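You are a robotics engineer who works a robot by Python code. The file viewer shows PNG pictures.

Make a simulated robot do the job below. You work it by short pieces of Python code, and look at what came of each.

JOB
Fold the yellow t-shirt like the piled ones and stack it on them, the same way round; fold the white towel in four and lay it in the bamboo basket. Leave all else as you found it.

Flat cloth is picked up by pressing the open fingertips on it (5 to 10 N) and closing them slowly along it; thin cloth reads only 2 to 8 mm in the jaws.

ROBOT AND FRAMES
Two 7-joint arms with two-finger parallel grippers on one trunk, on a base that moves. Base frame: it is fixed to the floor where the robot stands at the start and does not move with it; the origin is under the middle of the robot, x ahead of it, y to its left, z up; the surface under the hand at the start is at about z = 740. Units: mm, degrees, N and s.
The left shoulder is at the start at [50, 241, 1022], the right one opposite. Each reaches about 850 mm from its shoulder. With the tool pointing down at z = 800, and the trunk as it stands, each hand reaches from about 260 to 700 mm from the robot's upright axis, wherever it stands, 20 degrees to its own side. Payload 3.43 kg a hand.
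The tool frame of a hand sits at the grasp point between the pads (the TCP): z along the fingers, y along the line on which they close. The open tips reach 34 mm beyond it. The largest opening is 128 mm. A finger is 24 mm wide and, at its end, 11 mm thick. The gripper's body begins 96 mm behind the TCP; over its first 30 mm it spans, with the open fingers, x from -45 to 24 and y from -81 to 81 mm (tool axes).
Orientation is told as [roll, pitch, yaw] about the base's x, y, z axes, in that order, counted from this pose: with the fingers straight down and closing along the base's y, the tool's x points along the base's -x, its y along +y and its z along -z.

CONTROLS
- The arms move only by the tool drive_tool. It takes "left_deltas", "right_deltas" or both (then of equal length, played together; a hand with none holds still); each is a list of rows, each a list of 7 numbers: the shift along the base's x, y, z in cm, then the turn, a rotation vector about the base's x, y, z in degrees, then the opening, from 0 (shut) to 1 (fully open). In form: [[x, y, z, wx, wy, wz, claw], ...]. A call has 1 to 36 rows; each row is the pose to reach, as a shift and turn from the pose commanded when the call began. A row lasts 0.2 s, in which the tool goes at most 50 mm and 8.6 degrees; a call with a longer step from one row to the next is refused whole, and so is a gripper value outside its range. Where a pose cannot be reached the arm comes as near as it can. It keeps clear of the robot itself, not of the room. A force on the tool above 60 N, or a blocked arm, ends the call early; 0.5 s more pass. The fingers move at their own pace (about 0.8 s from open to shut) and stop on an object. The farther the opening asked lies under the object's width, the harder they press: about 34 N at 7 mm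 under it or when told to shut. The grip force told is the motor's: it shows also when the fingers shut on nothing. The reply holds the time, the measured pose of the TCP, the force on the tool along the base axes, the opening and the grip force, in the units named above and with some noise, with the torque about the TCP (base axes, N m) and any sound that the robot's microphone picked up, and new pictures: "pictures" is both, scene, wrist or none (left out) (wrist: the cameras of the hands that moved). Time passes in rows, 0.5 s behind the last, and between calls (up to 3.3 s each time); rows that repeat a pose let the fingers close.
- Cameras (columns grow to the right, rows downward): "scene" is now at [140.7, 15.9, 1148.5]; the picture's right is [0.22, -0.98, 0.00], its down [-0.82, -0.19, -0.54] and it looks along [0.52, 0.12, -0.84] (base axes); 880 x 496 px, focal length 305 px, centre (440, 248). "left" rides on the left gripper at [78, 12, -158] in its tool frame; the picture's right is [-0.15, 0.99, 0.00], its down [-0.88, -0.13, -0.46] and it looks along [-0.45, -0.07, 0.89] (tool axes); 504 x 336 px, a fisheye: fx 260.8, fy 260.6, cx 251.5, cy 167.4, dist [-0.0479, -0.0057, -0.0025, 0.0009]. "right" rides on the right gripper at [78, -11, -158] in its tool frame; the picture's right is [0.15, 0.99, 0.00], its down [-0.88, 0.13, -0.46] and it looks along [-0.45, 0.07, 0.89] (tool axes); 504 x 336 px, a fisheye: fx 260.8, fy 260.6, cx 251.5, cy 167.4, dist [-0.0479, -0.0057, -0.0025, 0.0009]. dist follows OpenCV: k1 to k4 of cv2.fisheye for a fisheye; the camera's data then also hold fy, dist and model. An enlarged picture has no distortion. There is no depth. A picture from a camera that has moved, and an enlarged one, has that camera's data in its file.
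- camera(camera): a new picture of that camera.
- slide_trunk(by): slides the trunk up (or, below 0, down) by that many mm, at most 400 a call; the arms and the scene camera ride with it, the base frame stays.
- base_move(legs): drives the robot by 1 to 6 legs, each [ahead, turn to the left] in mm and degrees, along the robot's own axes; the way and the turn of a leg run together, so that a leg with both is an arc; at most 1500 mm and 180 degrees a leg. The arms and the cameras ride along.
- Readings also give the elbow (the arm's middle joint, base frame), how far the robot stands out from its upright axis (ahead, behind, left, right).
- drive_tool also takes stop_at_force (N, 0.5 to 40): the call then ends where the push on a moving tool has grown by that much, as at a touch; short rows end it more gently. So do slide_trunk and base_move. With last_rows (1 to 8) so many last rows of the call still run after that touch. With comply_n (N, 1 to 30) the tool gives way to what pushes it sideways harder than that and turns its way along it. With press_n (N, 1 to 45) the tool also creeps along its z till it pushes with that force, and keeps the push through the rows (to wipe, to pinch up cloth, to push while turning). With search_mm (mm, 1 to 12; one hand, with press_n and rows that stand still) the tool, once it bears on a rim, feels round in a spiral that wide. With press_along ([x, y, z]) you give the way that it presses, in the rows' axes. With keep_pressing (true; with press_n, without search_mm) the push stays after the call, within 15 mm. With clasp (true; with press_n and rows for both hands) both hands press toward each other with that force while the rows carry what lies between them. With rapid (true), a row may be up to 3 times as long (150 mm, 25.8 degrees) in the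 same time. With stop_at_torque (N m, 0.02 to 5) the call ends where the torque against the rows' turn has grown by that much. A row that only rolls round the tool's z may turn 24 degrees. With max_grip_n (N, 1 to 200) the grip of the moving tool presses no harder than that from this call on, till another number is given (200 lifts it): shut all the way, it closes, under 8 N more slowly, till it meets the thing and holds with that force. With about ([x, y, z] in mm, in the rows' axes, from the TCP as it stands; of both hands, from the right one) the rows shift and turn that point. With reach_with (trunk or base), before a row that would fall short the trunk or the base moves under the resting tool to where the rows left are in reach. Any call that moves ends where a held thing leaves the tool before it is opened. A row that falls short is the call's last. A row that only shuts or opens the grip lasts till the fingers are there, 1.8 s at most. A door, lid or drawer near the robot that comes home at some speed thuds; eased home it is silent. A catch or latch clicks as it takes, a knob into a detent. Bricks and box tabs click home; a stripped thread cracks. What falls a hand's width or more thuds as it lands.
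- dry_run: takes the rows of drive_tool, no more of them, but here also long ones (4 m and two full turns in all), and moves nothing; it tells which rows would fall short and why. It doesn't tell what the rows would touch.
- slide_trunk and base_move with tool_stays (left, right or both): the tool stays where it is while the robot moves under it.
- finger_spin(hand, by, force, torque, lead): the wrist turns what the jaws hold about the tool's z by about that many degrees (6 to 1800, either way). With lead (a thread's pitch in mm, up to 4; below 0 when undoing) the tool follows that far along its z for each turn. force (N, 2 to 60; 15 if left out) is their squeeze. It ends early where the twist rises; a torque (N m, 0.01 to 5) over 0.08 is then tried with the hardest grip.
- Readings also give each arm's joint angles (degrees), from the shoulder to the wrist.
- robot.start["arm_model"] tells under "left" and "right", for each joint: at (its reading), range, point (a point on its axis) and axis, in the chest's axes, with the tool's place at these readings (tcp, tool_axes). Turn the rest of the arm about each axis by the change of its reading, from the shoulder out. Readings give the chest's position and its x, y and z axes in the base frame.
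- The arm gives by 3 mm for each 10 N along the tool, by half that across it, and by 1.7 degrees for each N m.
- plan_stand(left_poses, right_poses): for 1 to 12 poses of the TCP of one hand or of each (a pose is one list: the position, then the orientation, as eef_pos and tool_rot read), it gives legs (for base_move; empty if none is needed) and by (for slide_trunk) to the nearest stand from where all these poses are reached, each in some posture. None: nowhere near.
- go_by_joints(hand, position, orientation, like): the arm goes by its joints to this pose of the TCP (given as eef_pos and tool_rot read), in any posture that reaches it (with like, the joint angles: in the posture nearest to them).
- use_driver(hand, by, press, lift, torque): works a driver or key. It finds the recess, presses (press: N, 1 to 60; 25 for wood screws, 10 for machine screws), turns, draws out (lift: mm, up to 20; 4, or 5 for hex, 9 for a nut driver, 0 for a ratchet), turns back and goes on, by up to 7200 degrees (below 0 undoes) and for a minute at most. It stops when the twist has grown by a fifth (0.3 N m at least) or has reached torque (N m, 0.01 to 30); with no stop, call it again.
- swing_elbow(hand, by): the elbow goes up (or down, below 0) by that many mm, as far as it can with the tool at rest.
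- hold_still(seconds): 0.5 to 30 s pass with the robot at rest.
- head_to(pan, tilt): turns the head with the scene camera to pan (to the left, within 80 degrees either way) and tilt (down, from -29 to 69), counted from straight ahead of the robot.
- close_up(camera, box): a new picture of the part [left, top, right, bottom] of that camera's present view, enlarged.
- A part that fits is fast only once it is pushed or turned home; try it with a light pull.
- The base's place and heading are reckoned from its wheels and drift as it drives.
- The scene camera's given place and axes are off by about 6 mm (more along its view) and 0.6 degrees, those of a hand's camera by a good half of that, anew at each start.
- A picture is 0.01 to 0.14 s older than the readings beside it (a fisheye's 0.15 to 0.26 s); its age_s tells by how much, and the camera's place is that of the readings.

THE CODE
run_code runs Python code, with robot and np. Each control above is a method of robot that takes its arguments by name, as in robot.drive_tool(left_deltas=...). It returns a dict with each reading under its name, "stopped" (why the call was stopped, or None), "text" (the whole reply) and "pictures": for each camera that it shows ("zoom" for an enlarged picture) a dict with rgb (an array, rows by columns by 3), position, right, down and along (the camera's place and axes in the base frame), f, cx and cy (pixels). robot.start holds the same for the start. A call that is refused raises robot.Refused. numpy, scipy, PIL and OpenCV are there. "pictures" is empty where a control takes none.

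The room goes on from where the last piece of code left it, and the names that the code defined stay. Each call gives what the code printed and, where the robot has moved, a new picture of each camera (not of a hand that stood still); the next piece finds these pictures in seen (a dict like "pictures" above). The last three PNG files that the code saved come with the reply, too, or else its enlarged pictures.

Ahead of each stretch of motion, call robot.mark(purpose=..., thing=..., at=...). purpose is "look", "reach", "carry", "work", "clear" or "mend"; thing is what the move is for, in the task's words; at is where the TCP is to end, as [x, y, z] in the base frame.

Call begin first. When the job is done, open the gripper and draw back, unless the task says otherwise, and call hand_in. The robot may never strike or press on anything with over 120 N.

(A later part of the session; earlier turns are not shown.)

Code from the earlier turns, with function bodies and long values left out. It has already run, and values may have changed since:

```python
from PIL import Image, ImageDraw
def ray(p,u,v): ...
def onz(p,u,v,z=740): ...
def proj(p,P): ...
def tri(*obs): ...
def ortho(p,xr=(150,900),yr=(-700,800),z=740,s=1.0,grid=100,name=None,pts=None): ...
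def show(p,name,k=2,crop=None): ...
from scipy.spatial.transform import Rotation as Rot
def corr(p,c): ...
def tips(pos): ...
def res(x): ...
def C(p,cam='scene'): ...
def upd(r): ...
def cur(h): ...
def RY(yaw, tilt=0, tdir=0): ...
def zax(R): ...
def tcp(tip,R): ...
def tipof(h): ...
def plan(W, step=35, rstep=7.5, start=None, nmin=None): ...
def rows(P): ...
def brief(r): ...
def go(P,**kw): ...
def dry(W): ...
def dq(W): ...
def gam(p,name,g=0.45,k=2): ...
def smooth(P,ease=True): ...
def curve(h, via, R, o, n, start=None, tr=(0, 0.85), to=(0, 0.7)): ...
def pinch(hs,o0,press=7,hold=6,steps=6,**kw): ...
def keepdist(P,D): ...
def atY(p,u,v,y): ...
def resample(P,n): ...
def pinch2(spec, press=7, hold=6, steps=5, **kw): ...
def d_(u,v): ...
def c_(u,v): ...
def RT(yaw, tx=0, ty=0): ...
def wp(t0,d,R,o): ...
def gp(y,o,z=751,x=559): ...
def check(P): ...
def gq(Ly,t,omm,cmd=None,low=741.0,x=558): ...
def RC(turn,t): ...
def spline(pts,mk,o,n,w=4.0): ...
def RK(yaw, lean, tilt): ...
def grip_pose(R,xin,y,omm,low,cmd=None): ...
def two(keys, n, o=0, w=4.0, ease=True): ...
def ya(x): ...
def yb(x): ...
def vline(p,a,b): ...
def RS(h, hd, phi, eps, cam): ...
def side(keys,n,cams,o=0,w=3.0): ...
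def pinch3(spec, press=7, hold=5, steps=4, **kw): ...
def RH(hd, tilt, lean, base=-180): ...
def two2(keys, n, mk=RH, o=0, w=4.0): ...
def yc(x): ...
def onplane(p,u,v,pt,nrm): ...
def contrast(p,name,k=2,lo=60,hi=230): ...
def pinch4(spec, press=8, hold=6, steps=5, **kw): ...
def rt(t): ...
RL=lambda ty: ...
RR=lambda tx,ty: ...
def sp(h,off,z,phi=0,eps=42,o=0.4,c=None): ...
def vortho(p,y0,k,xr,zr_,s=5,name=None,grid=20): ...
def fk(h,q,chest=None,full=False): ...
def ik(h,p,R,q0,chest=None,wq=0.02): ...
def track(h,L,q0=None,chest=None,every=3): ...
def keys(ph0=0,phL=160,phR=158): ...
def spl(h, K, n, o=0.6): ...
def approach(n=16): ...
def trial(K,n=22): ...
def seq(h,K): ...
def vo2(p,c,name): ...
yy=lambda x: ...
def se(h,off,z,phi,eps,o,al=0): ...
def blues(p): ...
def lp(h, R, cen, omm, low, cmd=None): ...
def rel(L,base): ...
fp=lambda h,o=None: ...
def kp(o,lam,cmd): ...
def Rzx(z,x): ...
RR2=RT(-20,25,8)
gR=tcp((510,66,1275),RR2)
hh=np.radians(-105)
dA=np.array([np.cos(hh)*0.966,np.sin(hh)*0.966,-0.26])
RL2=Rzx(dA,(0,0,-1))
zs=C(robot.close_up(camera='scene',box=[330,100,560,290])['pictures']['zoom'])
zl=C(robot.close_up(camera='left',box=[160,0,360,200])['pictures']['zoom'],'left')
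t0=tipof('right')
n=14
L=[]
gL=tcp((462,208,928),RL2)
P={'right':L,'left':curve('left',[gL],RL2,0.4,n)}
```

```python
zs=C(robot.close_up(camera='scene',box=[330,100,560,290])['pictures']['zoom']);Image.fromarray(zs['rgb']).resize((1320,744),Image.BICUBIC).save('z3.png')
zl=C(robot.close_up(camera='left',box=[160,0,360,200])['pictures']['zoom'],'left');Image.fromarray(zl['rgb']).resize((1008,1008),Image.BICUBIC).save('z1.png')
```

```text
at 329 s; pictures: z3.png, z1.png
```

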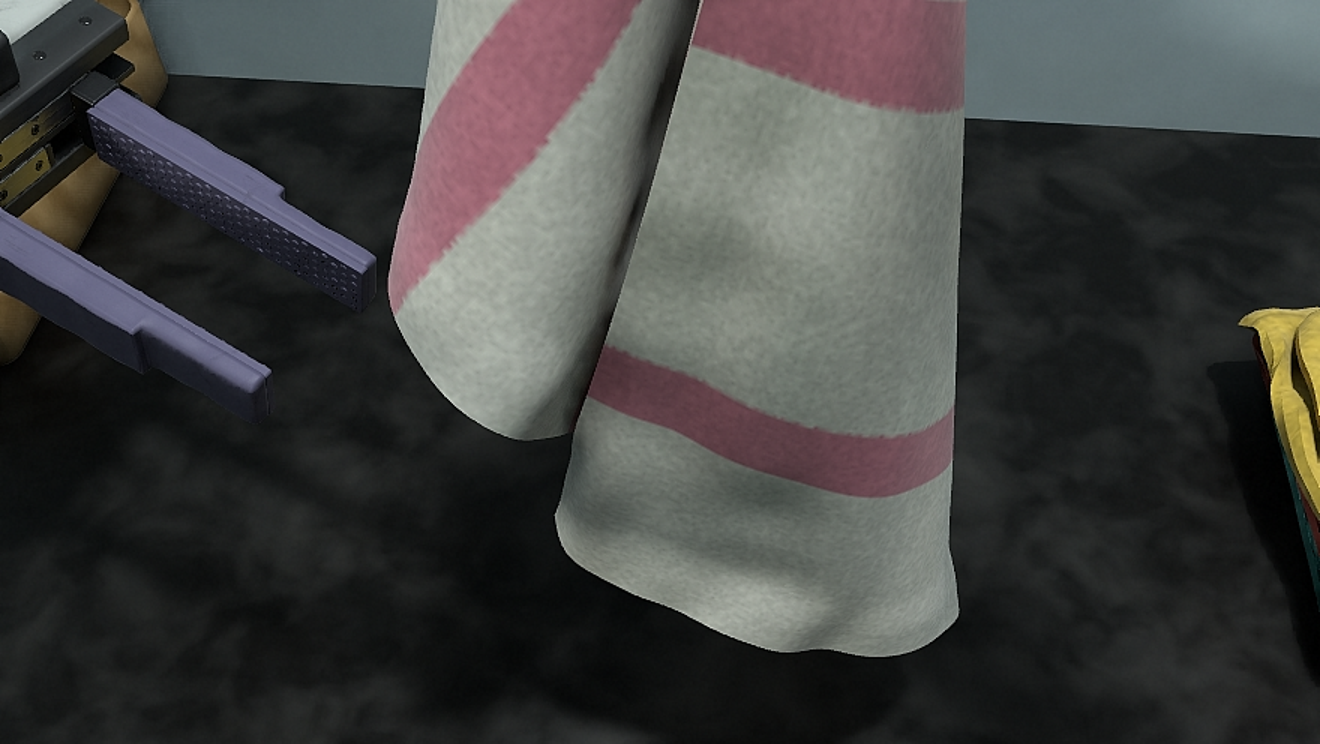

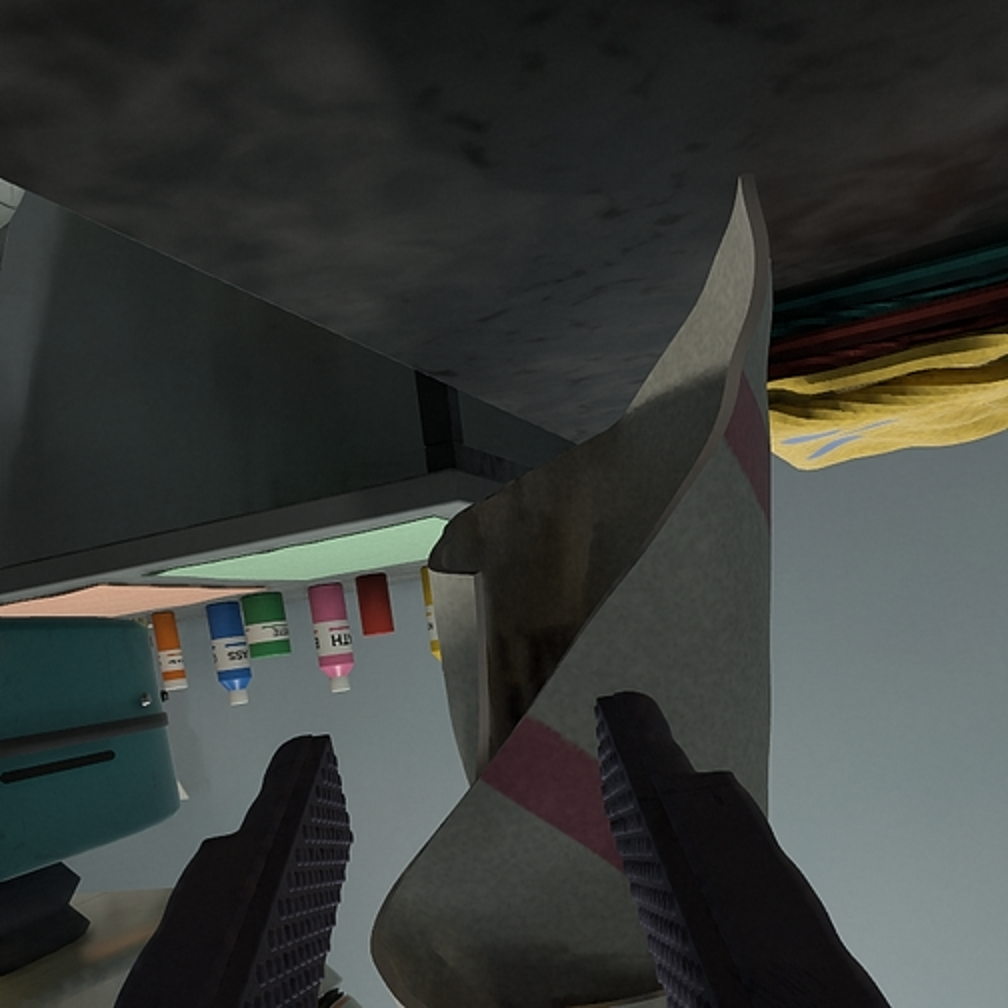

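```python
zs=C(robot.close_up(camera='scene',box=[330,100,560,290])['pictures']['zoom'])
zl=C(robot.close_up(camera='left',box=[160,0,360,200])['pictures']['zoom'],'left')
I=Image.fromarray(zl['rgb']).resize((1008,1008),Image.BICUBIC);D=ImageDraw.Draw(I)
def epi(pa,u,v,pb,k=2,ts=np.arange(250,620,10)):
    o,d=ray(pa,u,v);pts=o+np.outer(ts,d);uu_,vv=proj(pb,pts);return pts,uu_*k,vv*k
for uv,col in[((555,513),'red'),((530,440),'lime'),((395,312),'cyan'),((460,405),'orange'),((610,590),'yellow')]:
    pts,a,b=epi(zs,uv[0]/1.5,uv[1]/1.5,zl);D.line(list(zip(a,b)),fill=col)
I.save('z1.png');Image.fromarray(zs['rgb']).resize((1320,744),Image.BICUBIC).save('z3.png')
print('A',tri((zs,555/1.5,513/1.5),(zl,478/2,573/2)))
print(tipof('left'),zl['position'])
```

```text
A (array([440.4, 117.7, 881.8]), [4.5, 4.5])
[461.5 208.4 927.3] [522.8 401.9 903.1]
at 331 s; pictures: z1.png, z3.png
```

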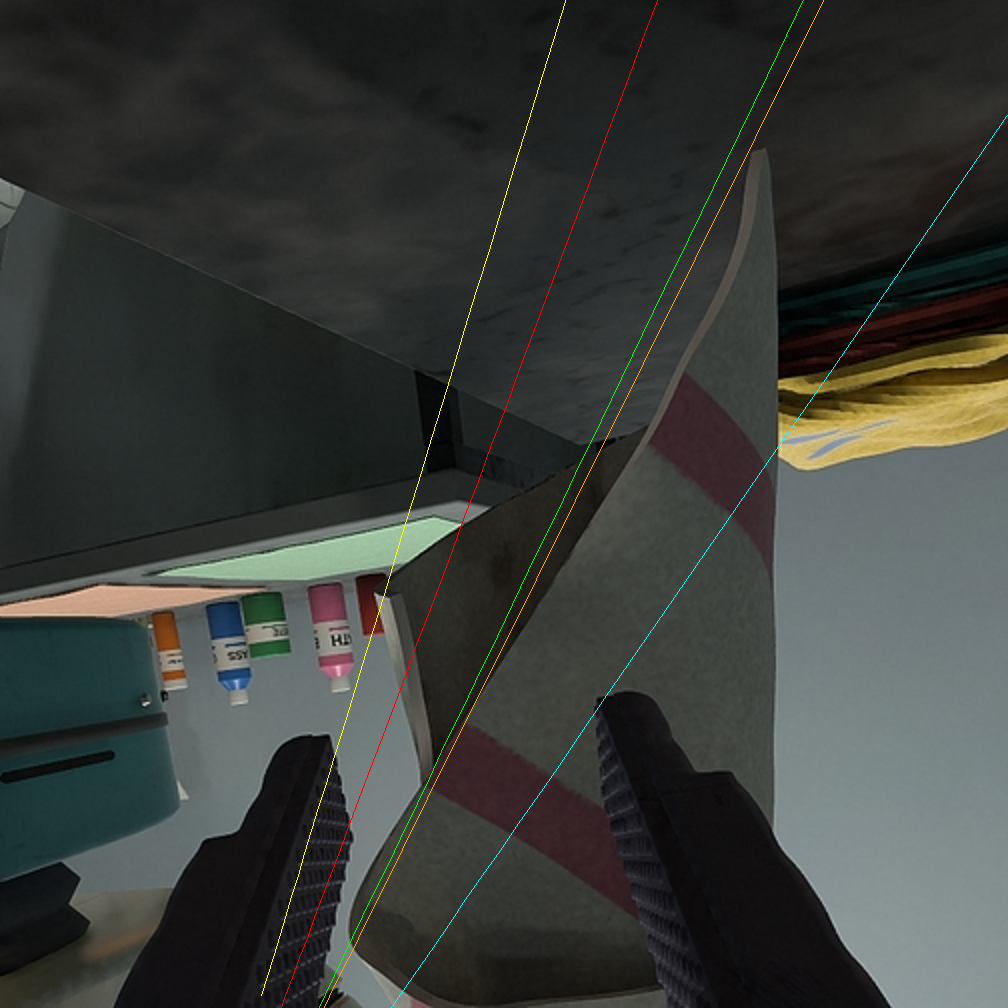

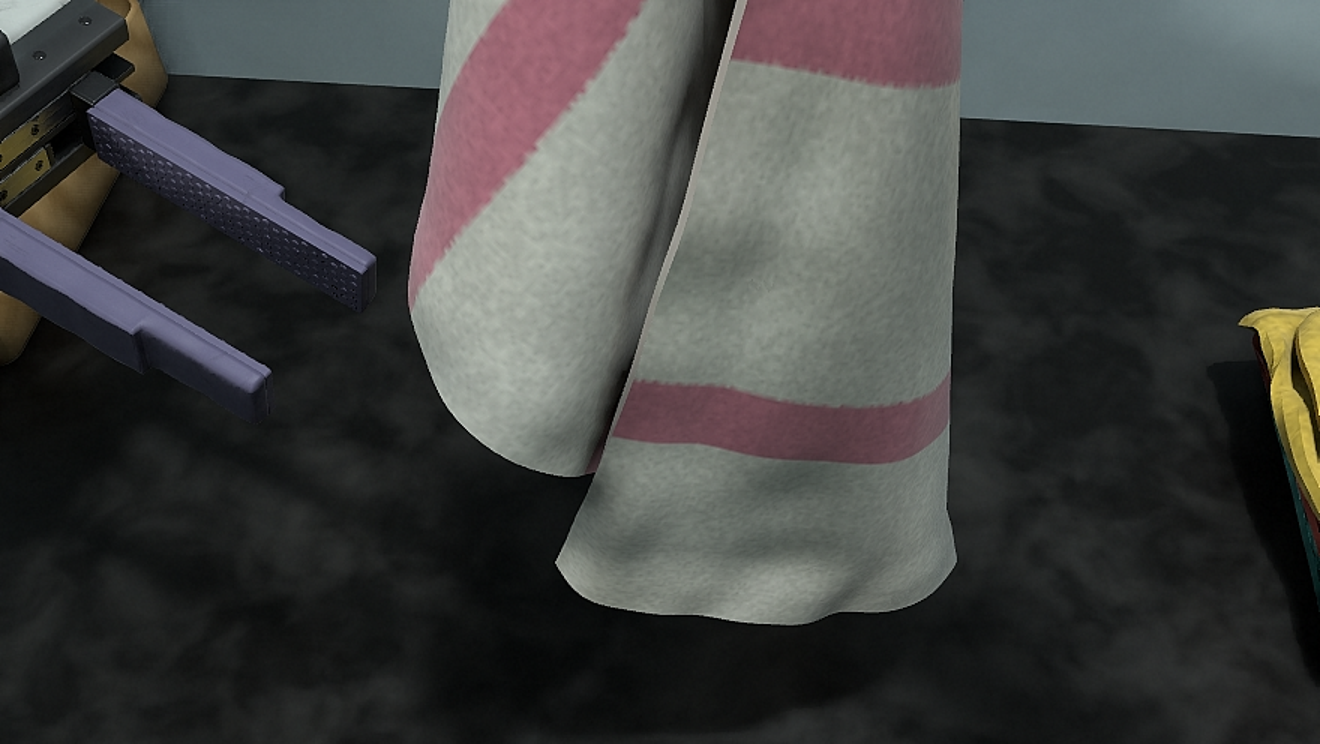

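```python
upd(robot.hold_still(seconds=4))
zs=C(robot.close_up(camera='scene',box=[330,100,560,290])['pictures']['zoom'])
zl=C(robot.close_up(camera='left',box=[160,0,360,200])['pictures']['zoom'],'left')
Image.fromarray(zl['rgb']).resize((1008,1008),Image.BICUBIC).save('z1.png');Image.fromarray(zs['rgb']).resize((1320,744),Image.BICUBIC).save('z3.png')
upd(robot.hold_still(seconds=0.8))
zl2=C(robot.close_up(camera='left',box=[160,0,360,200])['pictures']['zoom'],'left')
Image.fromarray(((zl['rgb'].astype(int)+zl2['rgb'])//2).astype(np.uint8)).resize((1008,1008),Image.BICUBIC).save('z2.png')
```

```text
at 336 s; pictures: scene, z1.png, z3.png, z2.png
```

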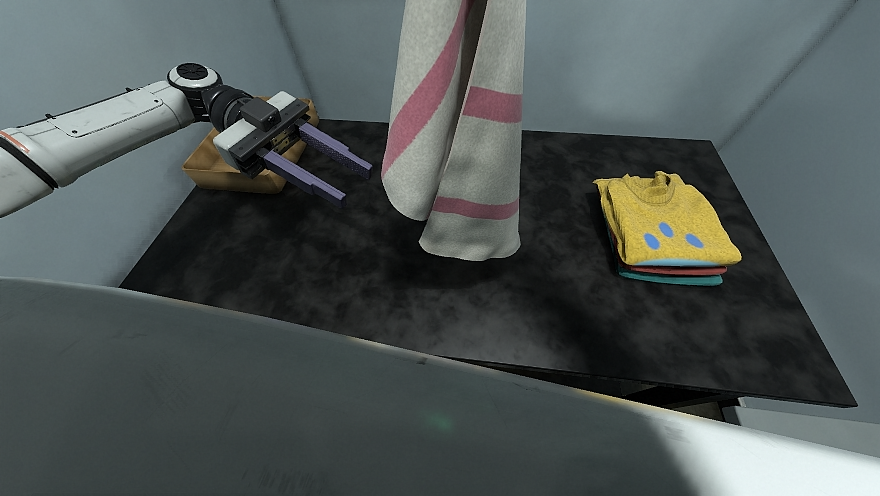

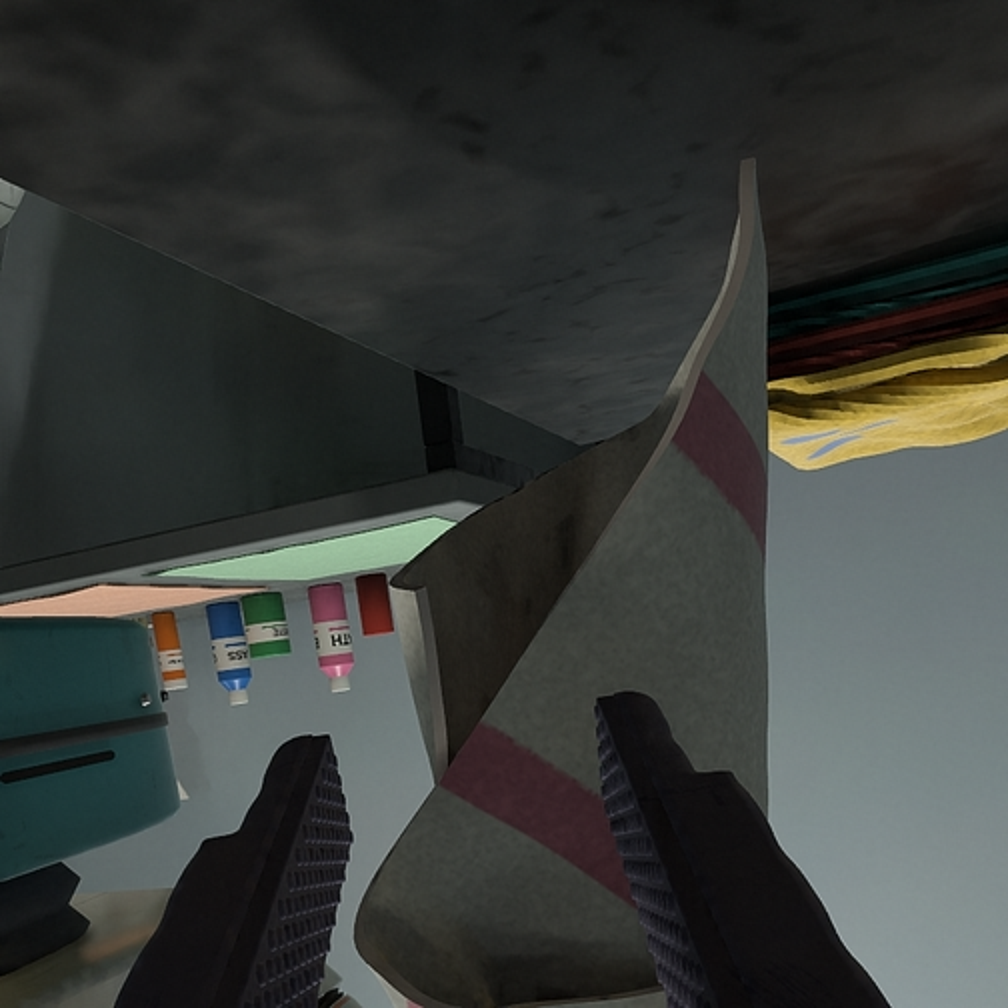

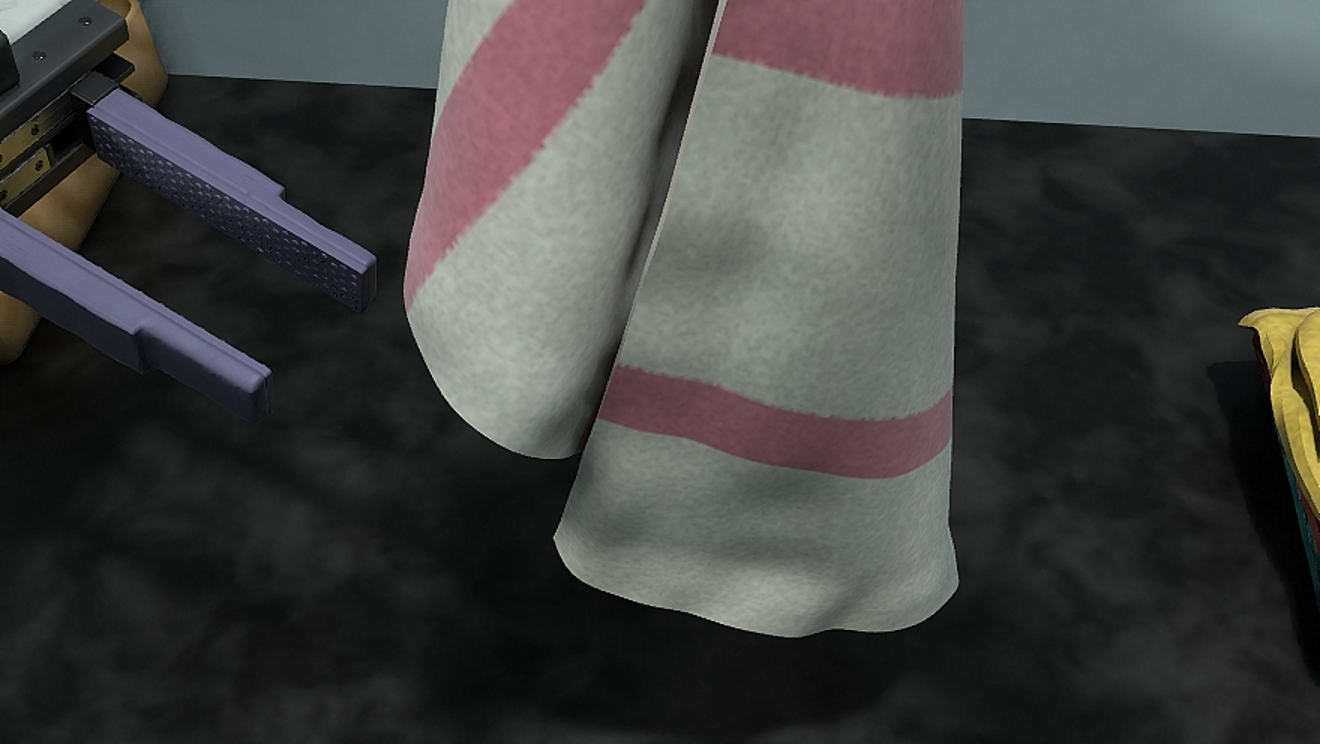

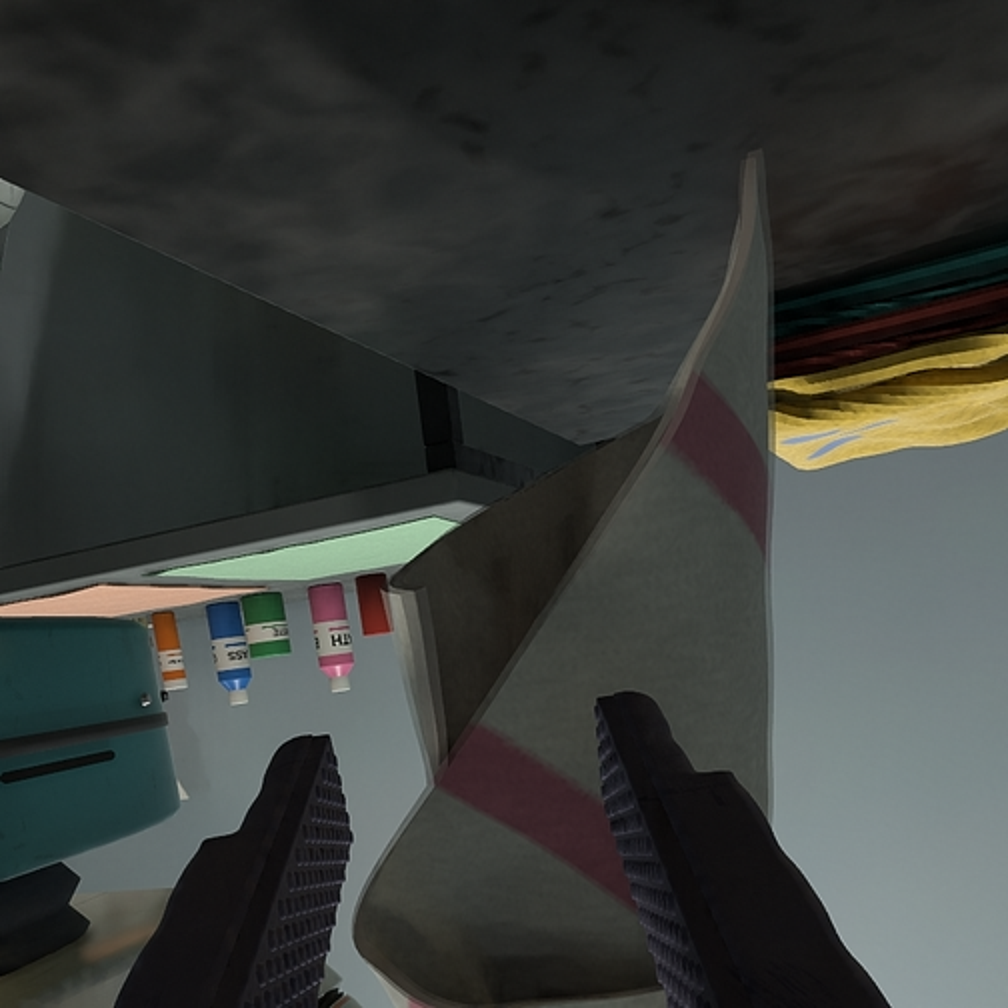

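```python
Ac=tri((zs,554/1.5,538/1.5),(zl,420/2,590/2));print('A',Ac)
print('sheet',tri((zs,575/1.5,575/1.5),(zl,392/2,584/2)))
# rim of the other fold: match by epipolar lines
rimL=np.array([(672,425),(625,500),(575,575),(530,645),(485,720),(440,785),(400,835),(370,885),(355,935),(375,975)])/2
from scipy.interpolate import interp1d
rl=interp1d(np.arange(len(rimL)),rimL,axis=0)(np.linspace(0,len(rimL)-1,200))
for uv in[(580,455),(550,459),(500,442),(455,408),(425,360),(407,310)]:
    res_=[tri((zs,uv[0]/1.5,uv[1]/1.5),(zl,*q)) for q in rl];e=np.array([x[1][0] for x in res_])
    idx=[i for i in range(1,199) if e[i]<=e[i-1] and e[i]<e[i+1] and e[i]<4]
    print(uv,[(res_[i][0].tolist(),e[i]) for i in idx])
```

```text
A (array([423.9, 114.6, 885.2]), [1.7, 1.7])
sheet (array([411.9, 103.9, 881.6]), [1.5, 1.5])
(580, 455) [([408.4, 97.2, 954.3], np.float64(0.0)), ([399.2, 94.6, 964.6], np.float64(1.1)), ([397.2, 94.0, 967.0], np.float64(1.2)), ([395.9, 93.6, 968.6], np.float64(1.3)), ([393.9, 93.0, 971.1], np.float64(1.4)), ([392.5, 92.6, 972.7], np.float64(1.5)), ([390.5, 91.9, 975.2], np.float64(1.6)), ([389.2, 91.5, 976.8], np.float64(1.7)), ([387.8, 91.1, 978.5], np.float64(1.8)), ([374.2, 85.6, 999.1], np.float64(0.1))]
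(550, 459) [([388.3, 99.2, 977.0], np.float64(0.2)), ([386.7, 98.5, 979.4], np.float64(0.4)), ([385.7, 98.0, 981.0], np.float64(0.5)), ([384.6, 97.6, 982.7], np.float64(0.6)), ([383.0, 96.8, 985.1], np.float64(0.8)), ([381.9, 96.4, 986.8], np.float64(0.9)), ([380.8, 95.9, 988.4], np.float64(1.0)), ([379.1, 95.2, 990.9], np.float64(1.2)), ([378.0, 94.7, 992.6], np.float64(1.3)), ([376.4, 93.9, 995.1], np.float64(1.5))]
(500, 442) [([394.9, 116.0, 973.4], np.float64(0.8)), ([393.8, 115.4, 974.9], np.float64(0.9)), ([392.8, 114.9, 976.4], np.float64(1.0)), ([391.7, 114.4, 978.0], np.float64(1.1)), ([390.7, 113.8, 979.6], np.float64(1.2)), ([389.0, 113.0, 982.0], np.float64(1.4)), ([388.0, 112.4, 983.6], np.float64(1.5)), ([386.9, 111.9, 985.2], np.float64(1.6)), ([385.8, 111.3, 986.8], np.float64(1.7)), ([384.7, 110.7, 988.4], np.float64(1.8))]
(455, 408) [([422.9, 142.5, 949.1], np.float64(0.0)), ([420.9, 141.7, 951.2], np.float64(0.2)), ([418.3, 140.5, 954.0], np.float64(0.5)), ([416.5, 139.7, 956.1], np.float64(0.6)), ([414.7, 138.8, 958.2], np.float64(0.7)), ([412.8, 137.9, 960.3], np.float64(0.8)), ([411.6, 137.3, 961.8], np.float64(0.9)), ([409.7, 136.4, 964.0], np.float64(1.0)), ([407.8, 135.5, 966.2], np.float64(1.1)), ([406.5, 134.9, 967.7], np.float64(1.2)), ([393.6, 127.5, 985.8], np.float64(0.0))]
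(425, 360) [([505.5, 194.3, 871.7], np.float64(1.2)), ([502.7, 192.9, 874.7], np.float64(1.3)), ([500.3, 191.6, 877.3], np.float64(1.4)), ([497.9, 190.4, 880.0], np.float64(1.5)), ([495.9, 189.3, 882.2], np.float64(1.6)), ([494.3, 188.6, 883.9], np.float64(1.7)), ([492.8, 187.8, 885.6], np.float64(1.8)), ([491.1, 186.9, 887.3], np.float64(1.9)), ([489.5, 186.1, 889.1], np.float64(2.0)), ([487.8, 185.3, 890.9], np.float64(2.1)), ([486.1, 184.4, 892.7], np.float64(2.2)), ([484.0, 183.3, 895.0], np.float64(2.3)), ([482.4, 182.5, 896.8], np.float64(2.4)), ([480.2, 181.4, 899.2], np.float64(2.5)), ([478.0, 180.3, 901.6], np.float64(2.6)), ([475.7, 179.1, 904.1], np.float64(2.7)), ([474.0, 178.2, 906.0], np.float64(2.8)), ([470.3, 176.3, 910.1], np.float64(2.9)), ([466.5, 174.3, 914.4], np.float64(3.0)), ([463.2, 172.6, 918.0], np.float64(3.1)), ([459.2, 170.5, 922.6], np.float64(3.2)), ([457.9, 169.8, 924.0], np.float64(3.3)), ([456.6, 169.2, 925.4], np.float64(3.4)), ([454.6, 168.2, 927.5], np.float64(3.5)), ([453.2, 167.5, 928.9], np.float64(3.6)), ([451.9, 166.8, 930.4], np.float64(3.7)), ([450.5, 166.2, 931.8], np.float64(3.8)), ([449.1, 165.5, 933.3], np.float64(3.9)), ([402.2, 137.6, 994.2], np.float64(0.1))]
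(407, 310) []
at 336 s; pictures: none, as the robot has not moved
```

```python
hh=np.radians(-101);dA=np.array([np.cos(hh)*0.99,np.sin(hh)*0.99,-0.14]);RL3=Rzx(dA,(-0.12,0.1,-0.98))
tA=np.array([408.,84,899])
L=curve('left',[tcp(tA-105*dA,RL3),tcp(tA-50*dA,RL3)],RL3,0.40,6)
L+=[(tcp(tA-s*dA,RL3),RL3,0.40) for s in(34,18,6,0)]
P={'left':L}
if check(P):
    robot.mark(purpose='reach',thing='white towel',at=[float(v) for v in L[-1][0]])
    r=go(P)
    zs=C(robot.close_up(camera='scene',box=[350,170,510,290])['pictures']['zoom']);Image.fromarray(zs['rgb']).save('z3.png')
    zl=C(robot.close_up(camera='left',box=[170,40,340,210])['pictures']['zoom'],'left');Image.fromarray(zl['rgb']).save('z1.png')
```

```text
left 10 max step 18.8 max turn 2.3
every row is in reach
stopped: None t 338.6
left [414.7, 116.7, 903.7] [-43.7, -78.7, -56.6] F [-2.3, 3.2, 0.7] open 51.5 grip 0.1 elbow [214.0, 510.0, 997.0] q [40.8, 63.2, -60.3, 104.1, 152.2, -62.7, -89.2]
right [481.1, 57.2, 1302.3] [25.0, -7.4, 19.3] F [1.7, 0.8, 0.7] open 3.0 grip 34.1 elbow [328.0, -213.0, 1322.0] q [133.2, -1.5, -79.2, 36.7, -48.2, 107.8, -141.4]
left joints allow a turn about the tool's z of: [110.0, -270.0] | robot x, y, heading: [55.5, 0.5, 0.0] | chest position: [55.1, 0.1, 1107.8] | stops so far: 1
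at 339 s; pictures: scene, left, z3.png, z1.png
```

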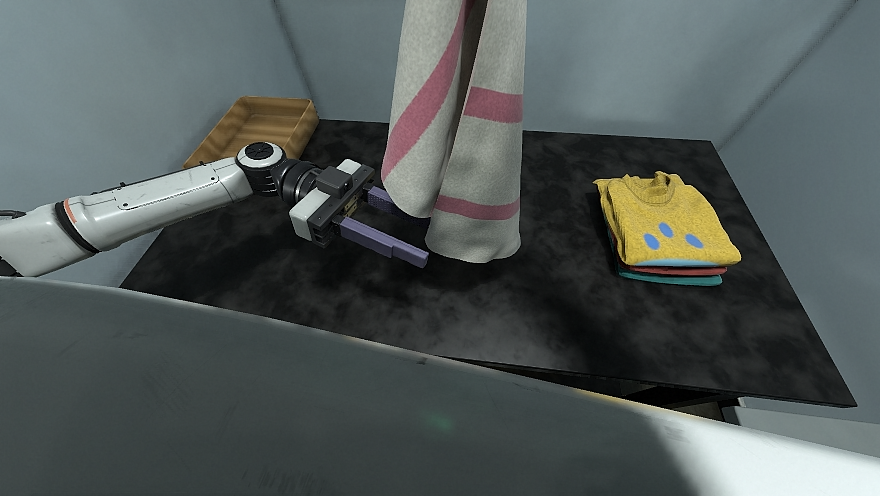

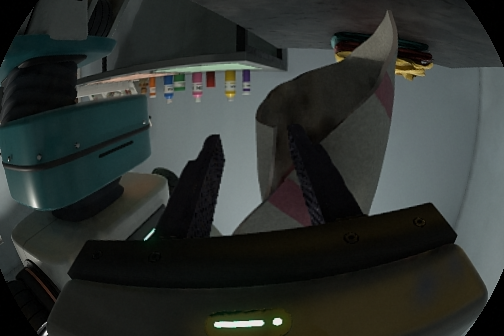

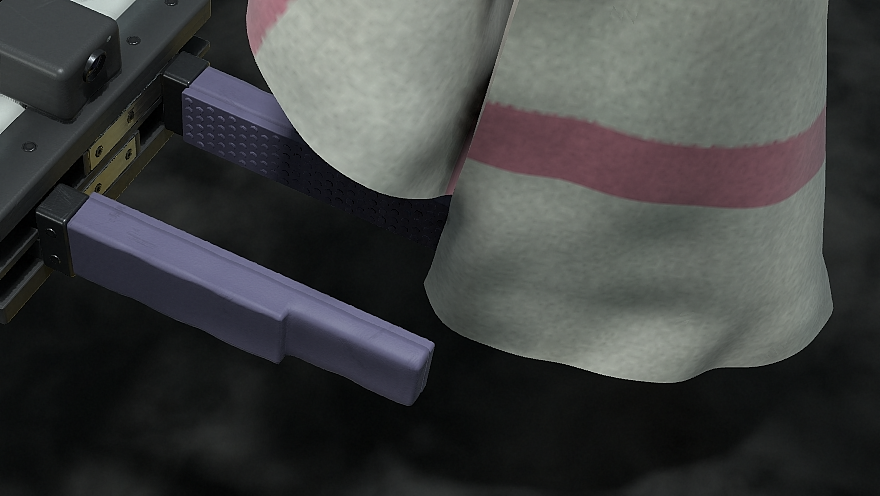

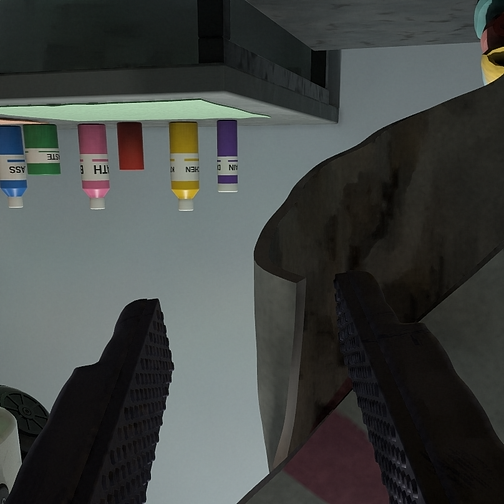

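```python
A2=tri((zs,425,287),(zl,302,280));print(A2)
t0=tipof('left');Rl=cur('left')[1]
def tl_(p):d=p-t0;return np.array([d@zax(Rl),d@Rl.apply([0,1,0]),d@np.array([0,0,1])]).round(1)
print('along,across,up',tl_(A2[0]),Rl.apply([0,1,0]))
B2=tri((zs,447,325),(zl,255,262));print(B2,tl_(B2[0]))
```

```text
(array([425.5, 103.5, 881.5]), [1.5, 1.5])
along,across,up [-20.   15.8 -17.4] [ 1.  -0.2 -0.1]
(array([411.9,  92.6, 879.4]), [0.4, 0.4]) [ -6.6   4.6 -19.5]
at 339 s; pictures: none, as the robot has not moved
```

```python
c_y=Rl.apply([0,1,0]);tA2=t0+10*zax(Rl)+6*c_y+np.array([0,0,-1.5])
L=[(tcp(t0+(tA2-t0)*f_,Rl),Rl,o) for f_,o in[(0.6,0.36),(1,0.22),(1,0.08),(1,0),(1,0)]]
r=go({'left':L})
zs=C(robot.close_up(camera='scene',box=[350,170,510,290])['pictures']['zoom']);Image.fromarray(zs['rgb']).save('z3.png')
zl=C(robot.close_up(camera='left',box=[170,40,340,210])['pictures']['zoom'],'left');Image.fromarray(zl['rgb']).save('z1.png')
print(tipof('left'),tipof('right'),np.linalg.norm(tipof('left')-tipof('right')))
```

```text
stopped: None t 352.2
left [418.2, 105.6, 900.0] [-43.7, -78.7, -56.7] F [-1.2, 0.5, 1.4] open 4.0 grip 9.7 elbow [221.0, 504.0, 990.0] q [41.1, 61.1, -60.7, 103.6, 151.0, -61.6, -88.4]
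right [481.1, 57.1, 1302.4] [25.0, -7.4, 19.3] F [1.9, 0.7, 0.7] open 3.0 grip 34.1 elbow [328.0, -213.0, 1322.0] q [133.2, -1.5, -79.2, 36.7, -48.2, 107.8, -141.4]
left joints allow a turn about the tool's z of: [110.0, -270.0] | robot x, y, heading: [55.5, 0.5, 0.0] | chest position: [55.1, 0.1, 1107.8] | stops so far: 1
[411.8  72.6 895.2] [ 480.1   72.  1271.8] 382.8007919020047
at 353 s; pictures: scene, left, z3.png, z1.png
```

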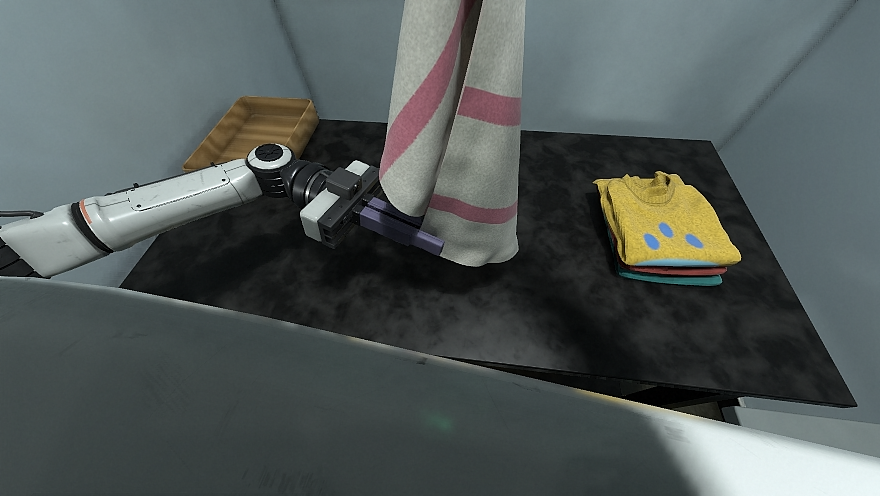

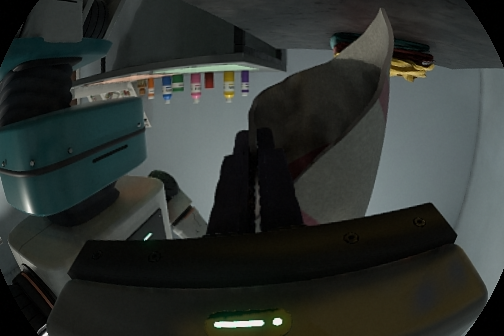

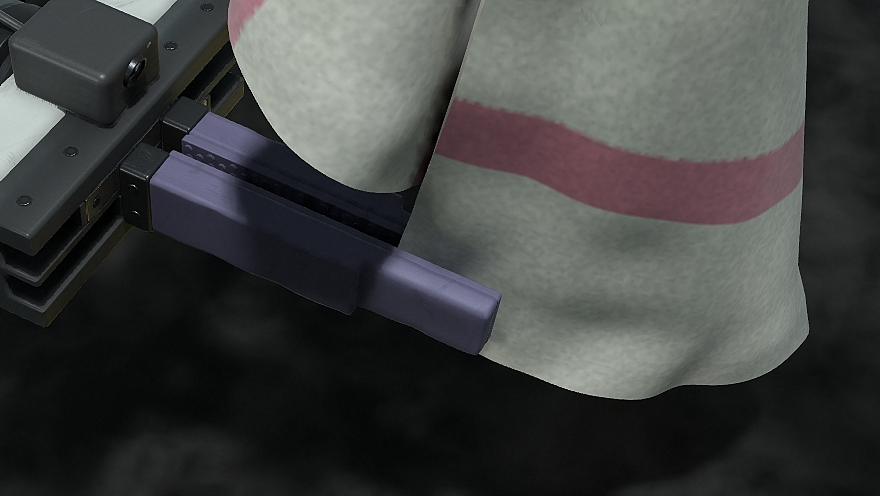

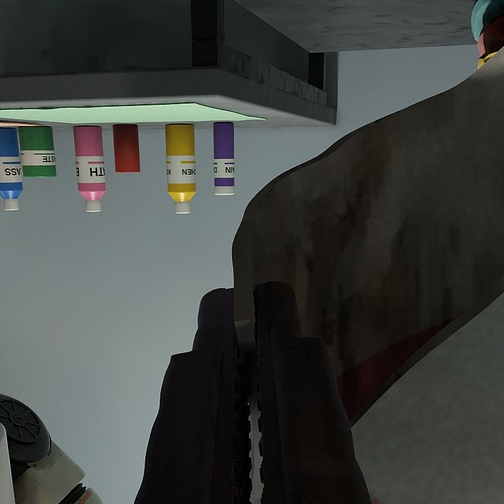

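```python
tl=tipof('left');tr_=tipof('right');M0=(tl+tr_)/2;v0=(tl-tr_)/2;r0=np.linalg.norm(v0)
M1=np.array([480.,130,1085]);v1=np.array([0,1.,0])
ax=np.cross(v0/r0,v1);ang=np.arccos(v0@v1/r0);ax/=np.linalg.norm(ax)
RL0=cur('left')[1];RR0=cur('right')[1];RL1=RT(-90,12,-3);RR1=RT(-90,12,3)
n=20;P={'left':[],'right':[]}
for k in range(1,n+1):
    t=k/n;e=0.55*t+0.45*(3*t*t-2*t**3)
    v=Rot.from_rotvec(ax*ang*e).apply(v0/r0)*(r0-10*np.sin(np.pi*e)**0.5-2*e);M=M0+(M1-M0)*e
    Ra=Rot.from_rotvec((RL1*RL0.inv()).as_rotvec()*e)*RL0;Rb=Rot.from_rotvec((RR1*RR0.inv()).as_rotvec()*e)*RR0
    P['left'].append((tcp(M+v,Ra),Ra,0));P['right'].append((tcp(M-v,Rb),Rb,0))
if check(P):
    robot.mark(purpose='work',thing='white towel',at=[float(v) for v in P['left'][-1][0]])
    r=go(P)
    ps=C(robot.camera(camera='scene')['pictures']['scene']);show(ps,'s.png',2)
```

```text
left 20 max step 20.0 max turn 5.0
right 20 max step 14.4 max turn 6.8
every row is in reach
stopped: None t 357.0
left [473.4, 321.4, 1118.3] [12.1, -3.2, -90.2] F [-3.6, 0.1, 0.7] open 3.8 grip 10.3 elbow [255.0, 506.0, 1169.0] q [109.8, 62.0, -68.0, 103.0, 103.6, -114.8, -44.0]
right [473.1, -60.6, 1118.5] [12.3, 3.3, -90.1] F [2.4, -0.1, 1.4] open 2.9 grip 33.5 elbow [284.0, -340.0, 1341.0] q [144.0, 22.1, -111.2, 97.4, -51.0, 80.5, -23.7]
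left joints allow a turn about the tool's z of: [120.0, -220.0] | right joints allow a turn about the tool's z of: [220.0, -160.0] | robot x, y, heading: [55.5, 0.5, 0.0] | chest position: [55.0, 0.1, 1107.4] | stops so far: 1
at 357 s; pictures: scene, right, left, s.png
```

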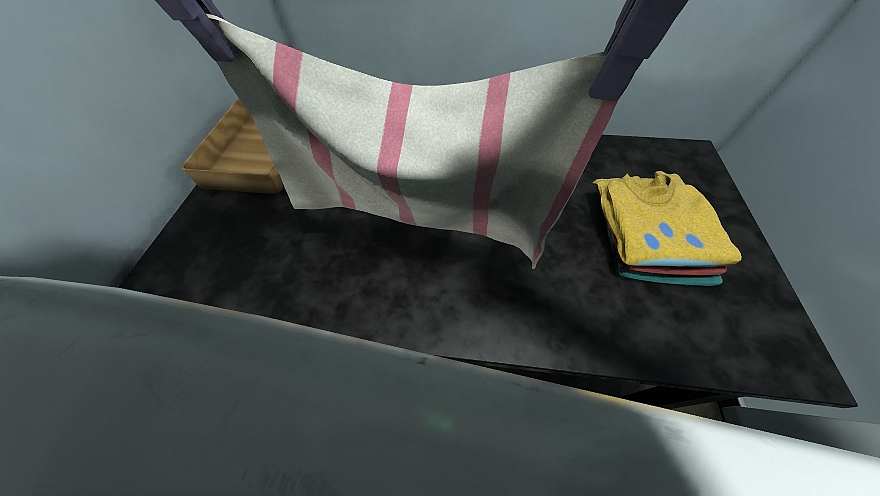

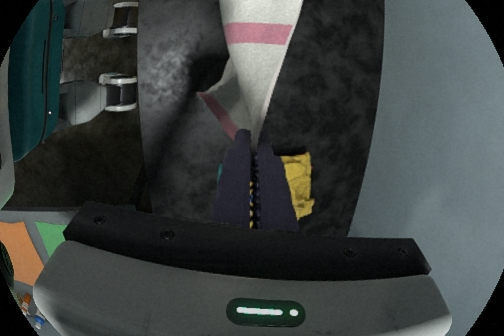

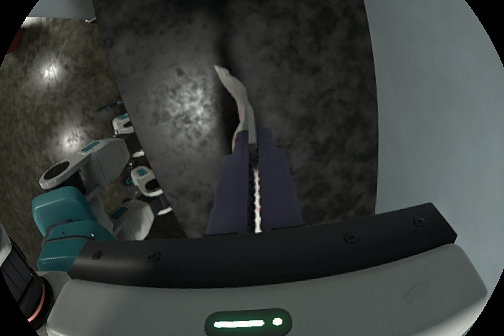

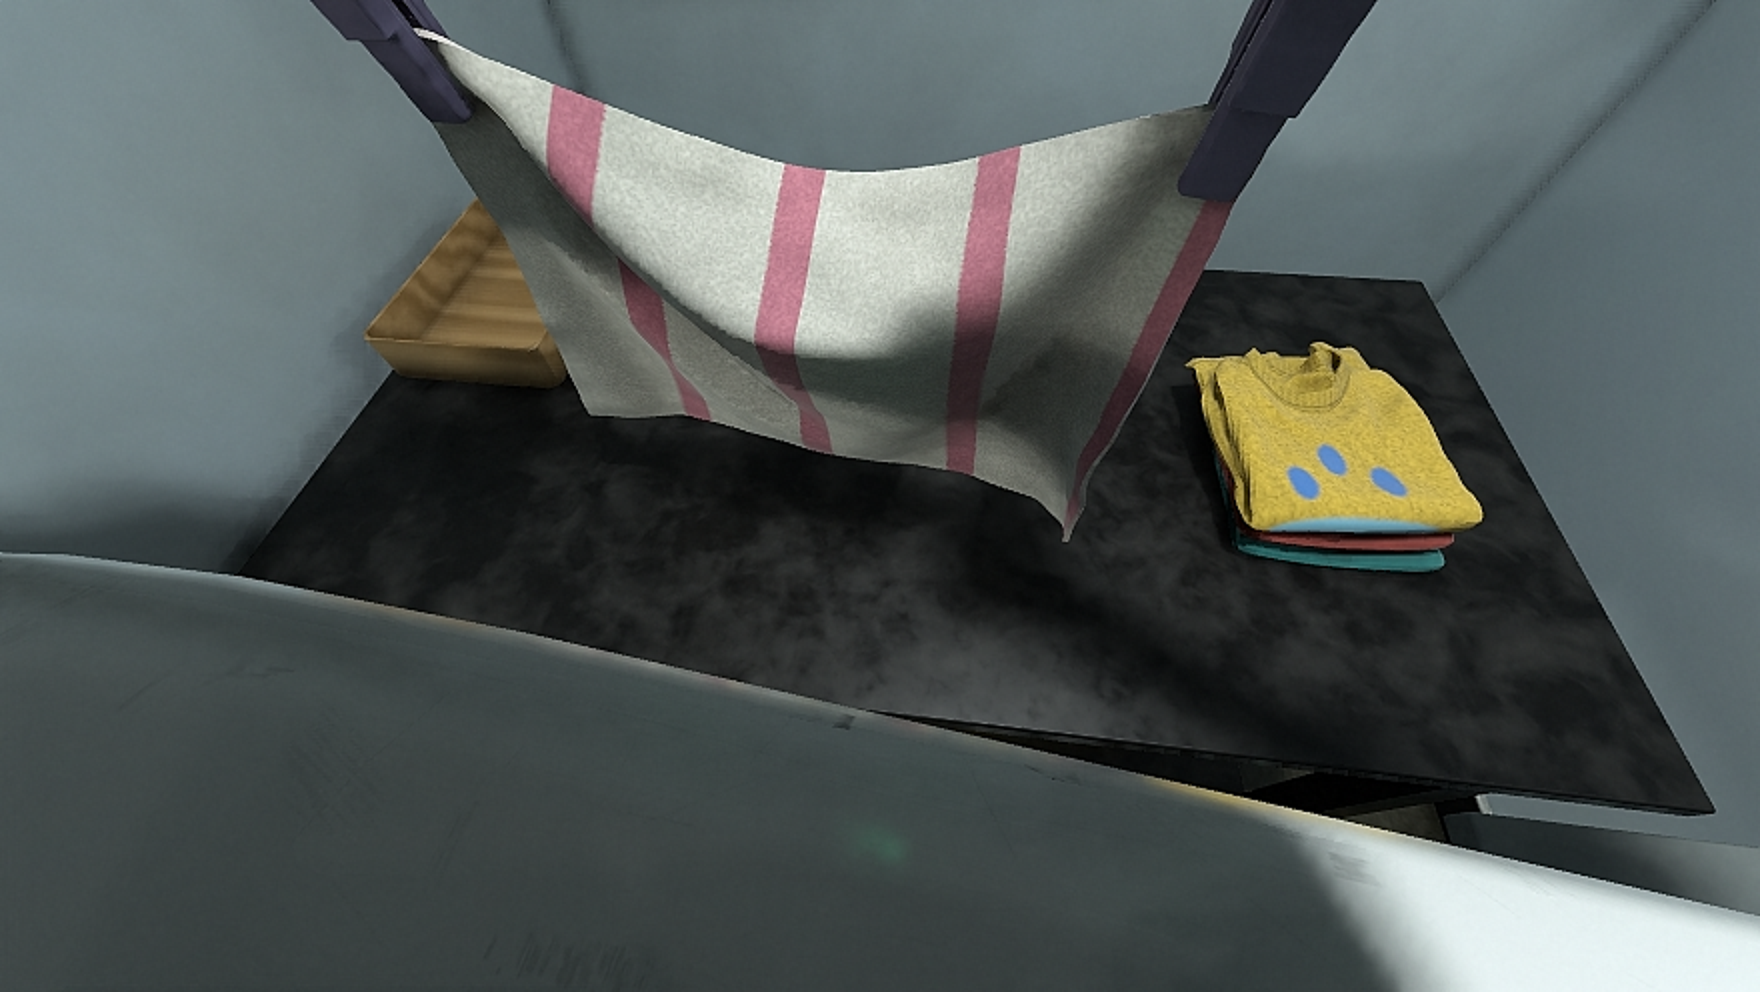

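```python
ps=C(robot.camera(camera='scene')['pictures']['scene'])
pl=C(robot.camera(camera='left')['pictures']['left'],'left');pr=C(robot.camera(camera='right')['pictures']['right'],'right')
show(ps,'s.png',3,crop=(140,0,700,290));show(pl,'l.png',4,crop=(160,0,360,200));show(pr,'r.png',4,crop=(160,0,360,200))
print(tipof('left'),tipof('right'))
```

```text
[ 480.5  319.5 1085.1] [ 480.3  -58.7 1085.3]
at 361 s; pictures: s.png, l.png, r.png
```

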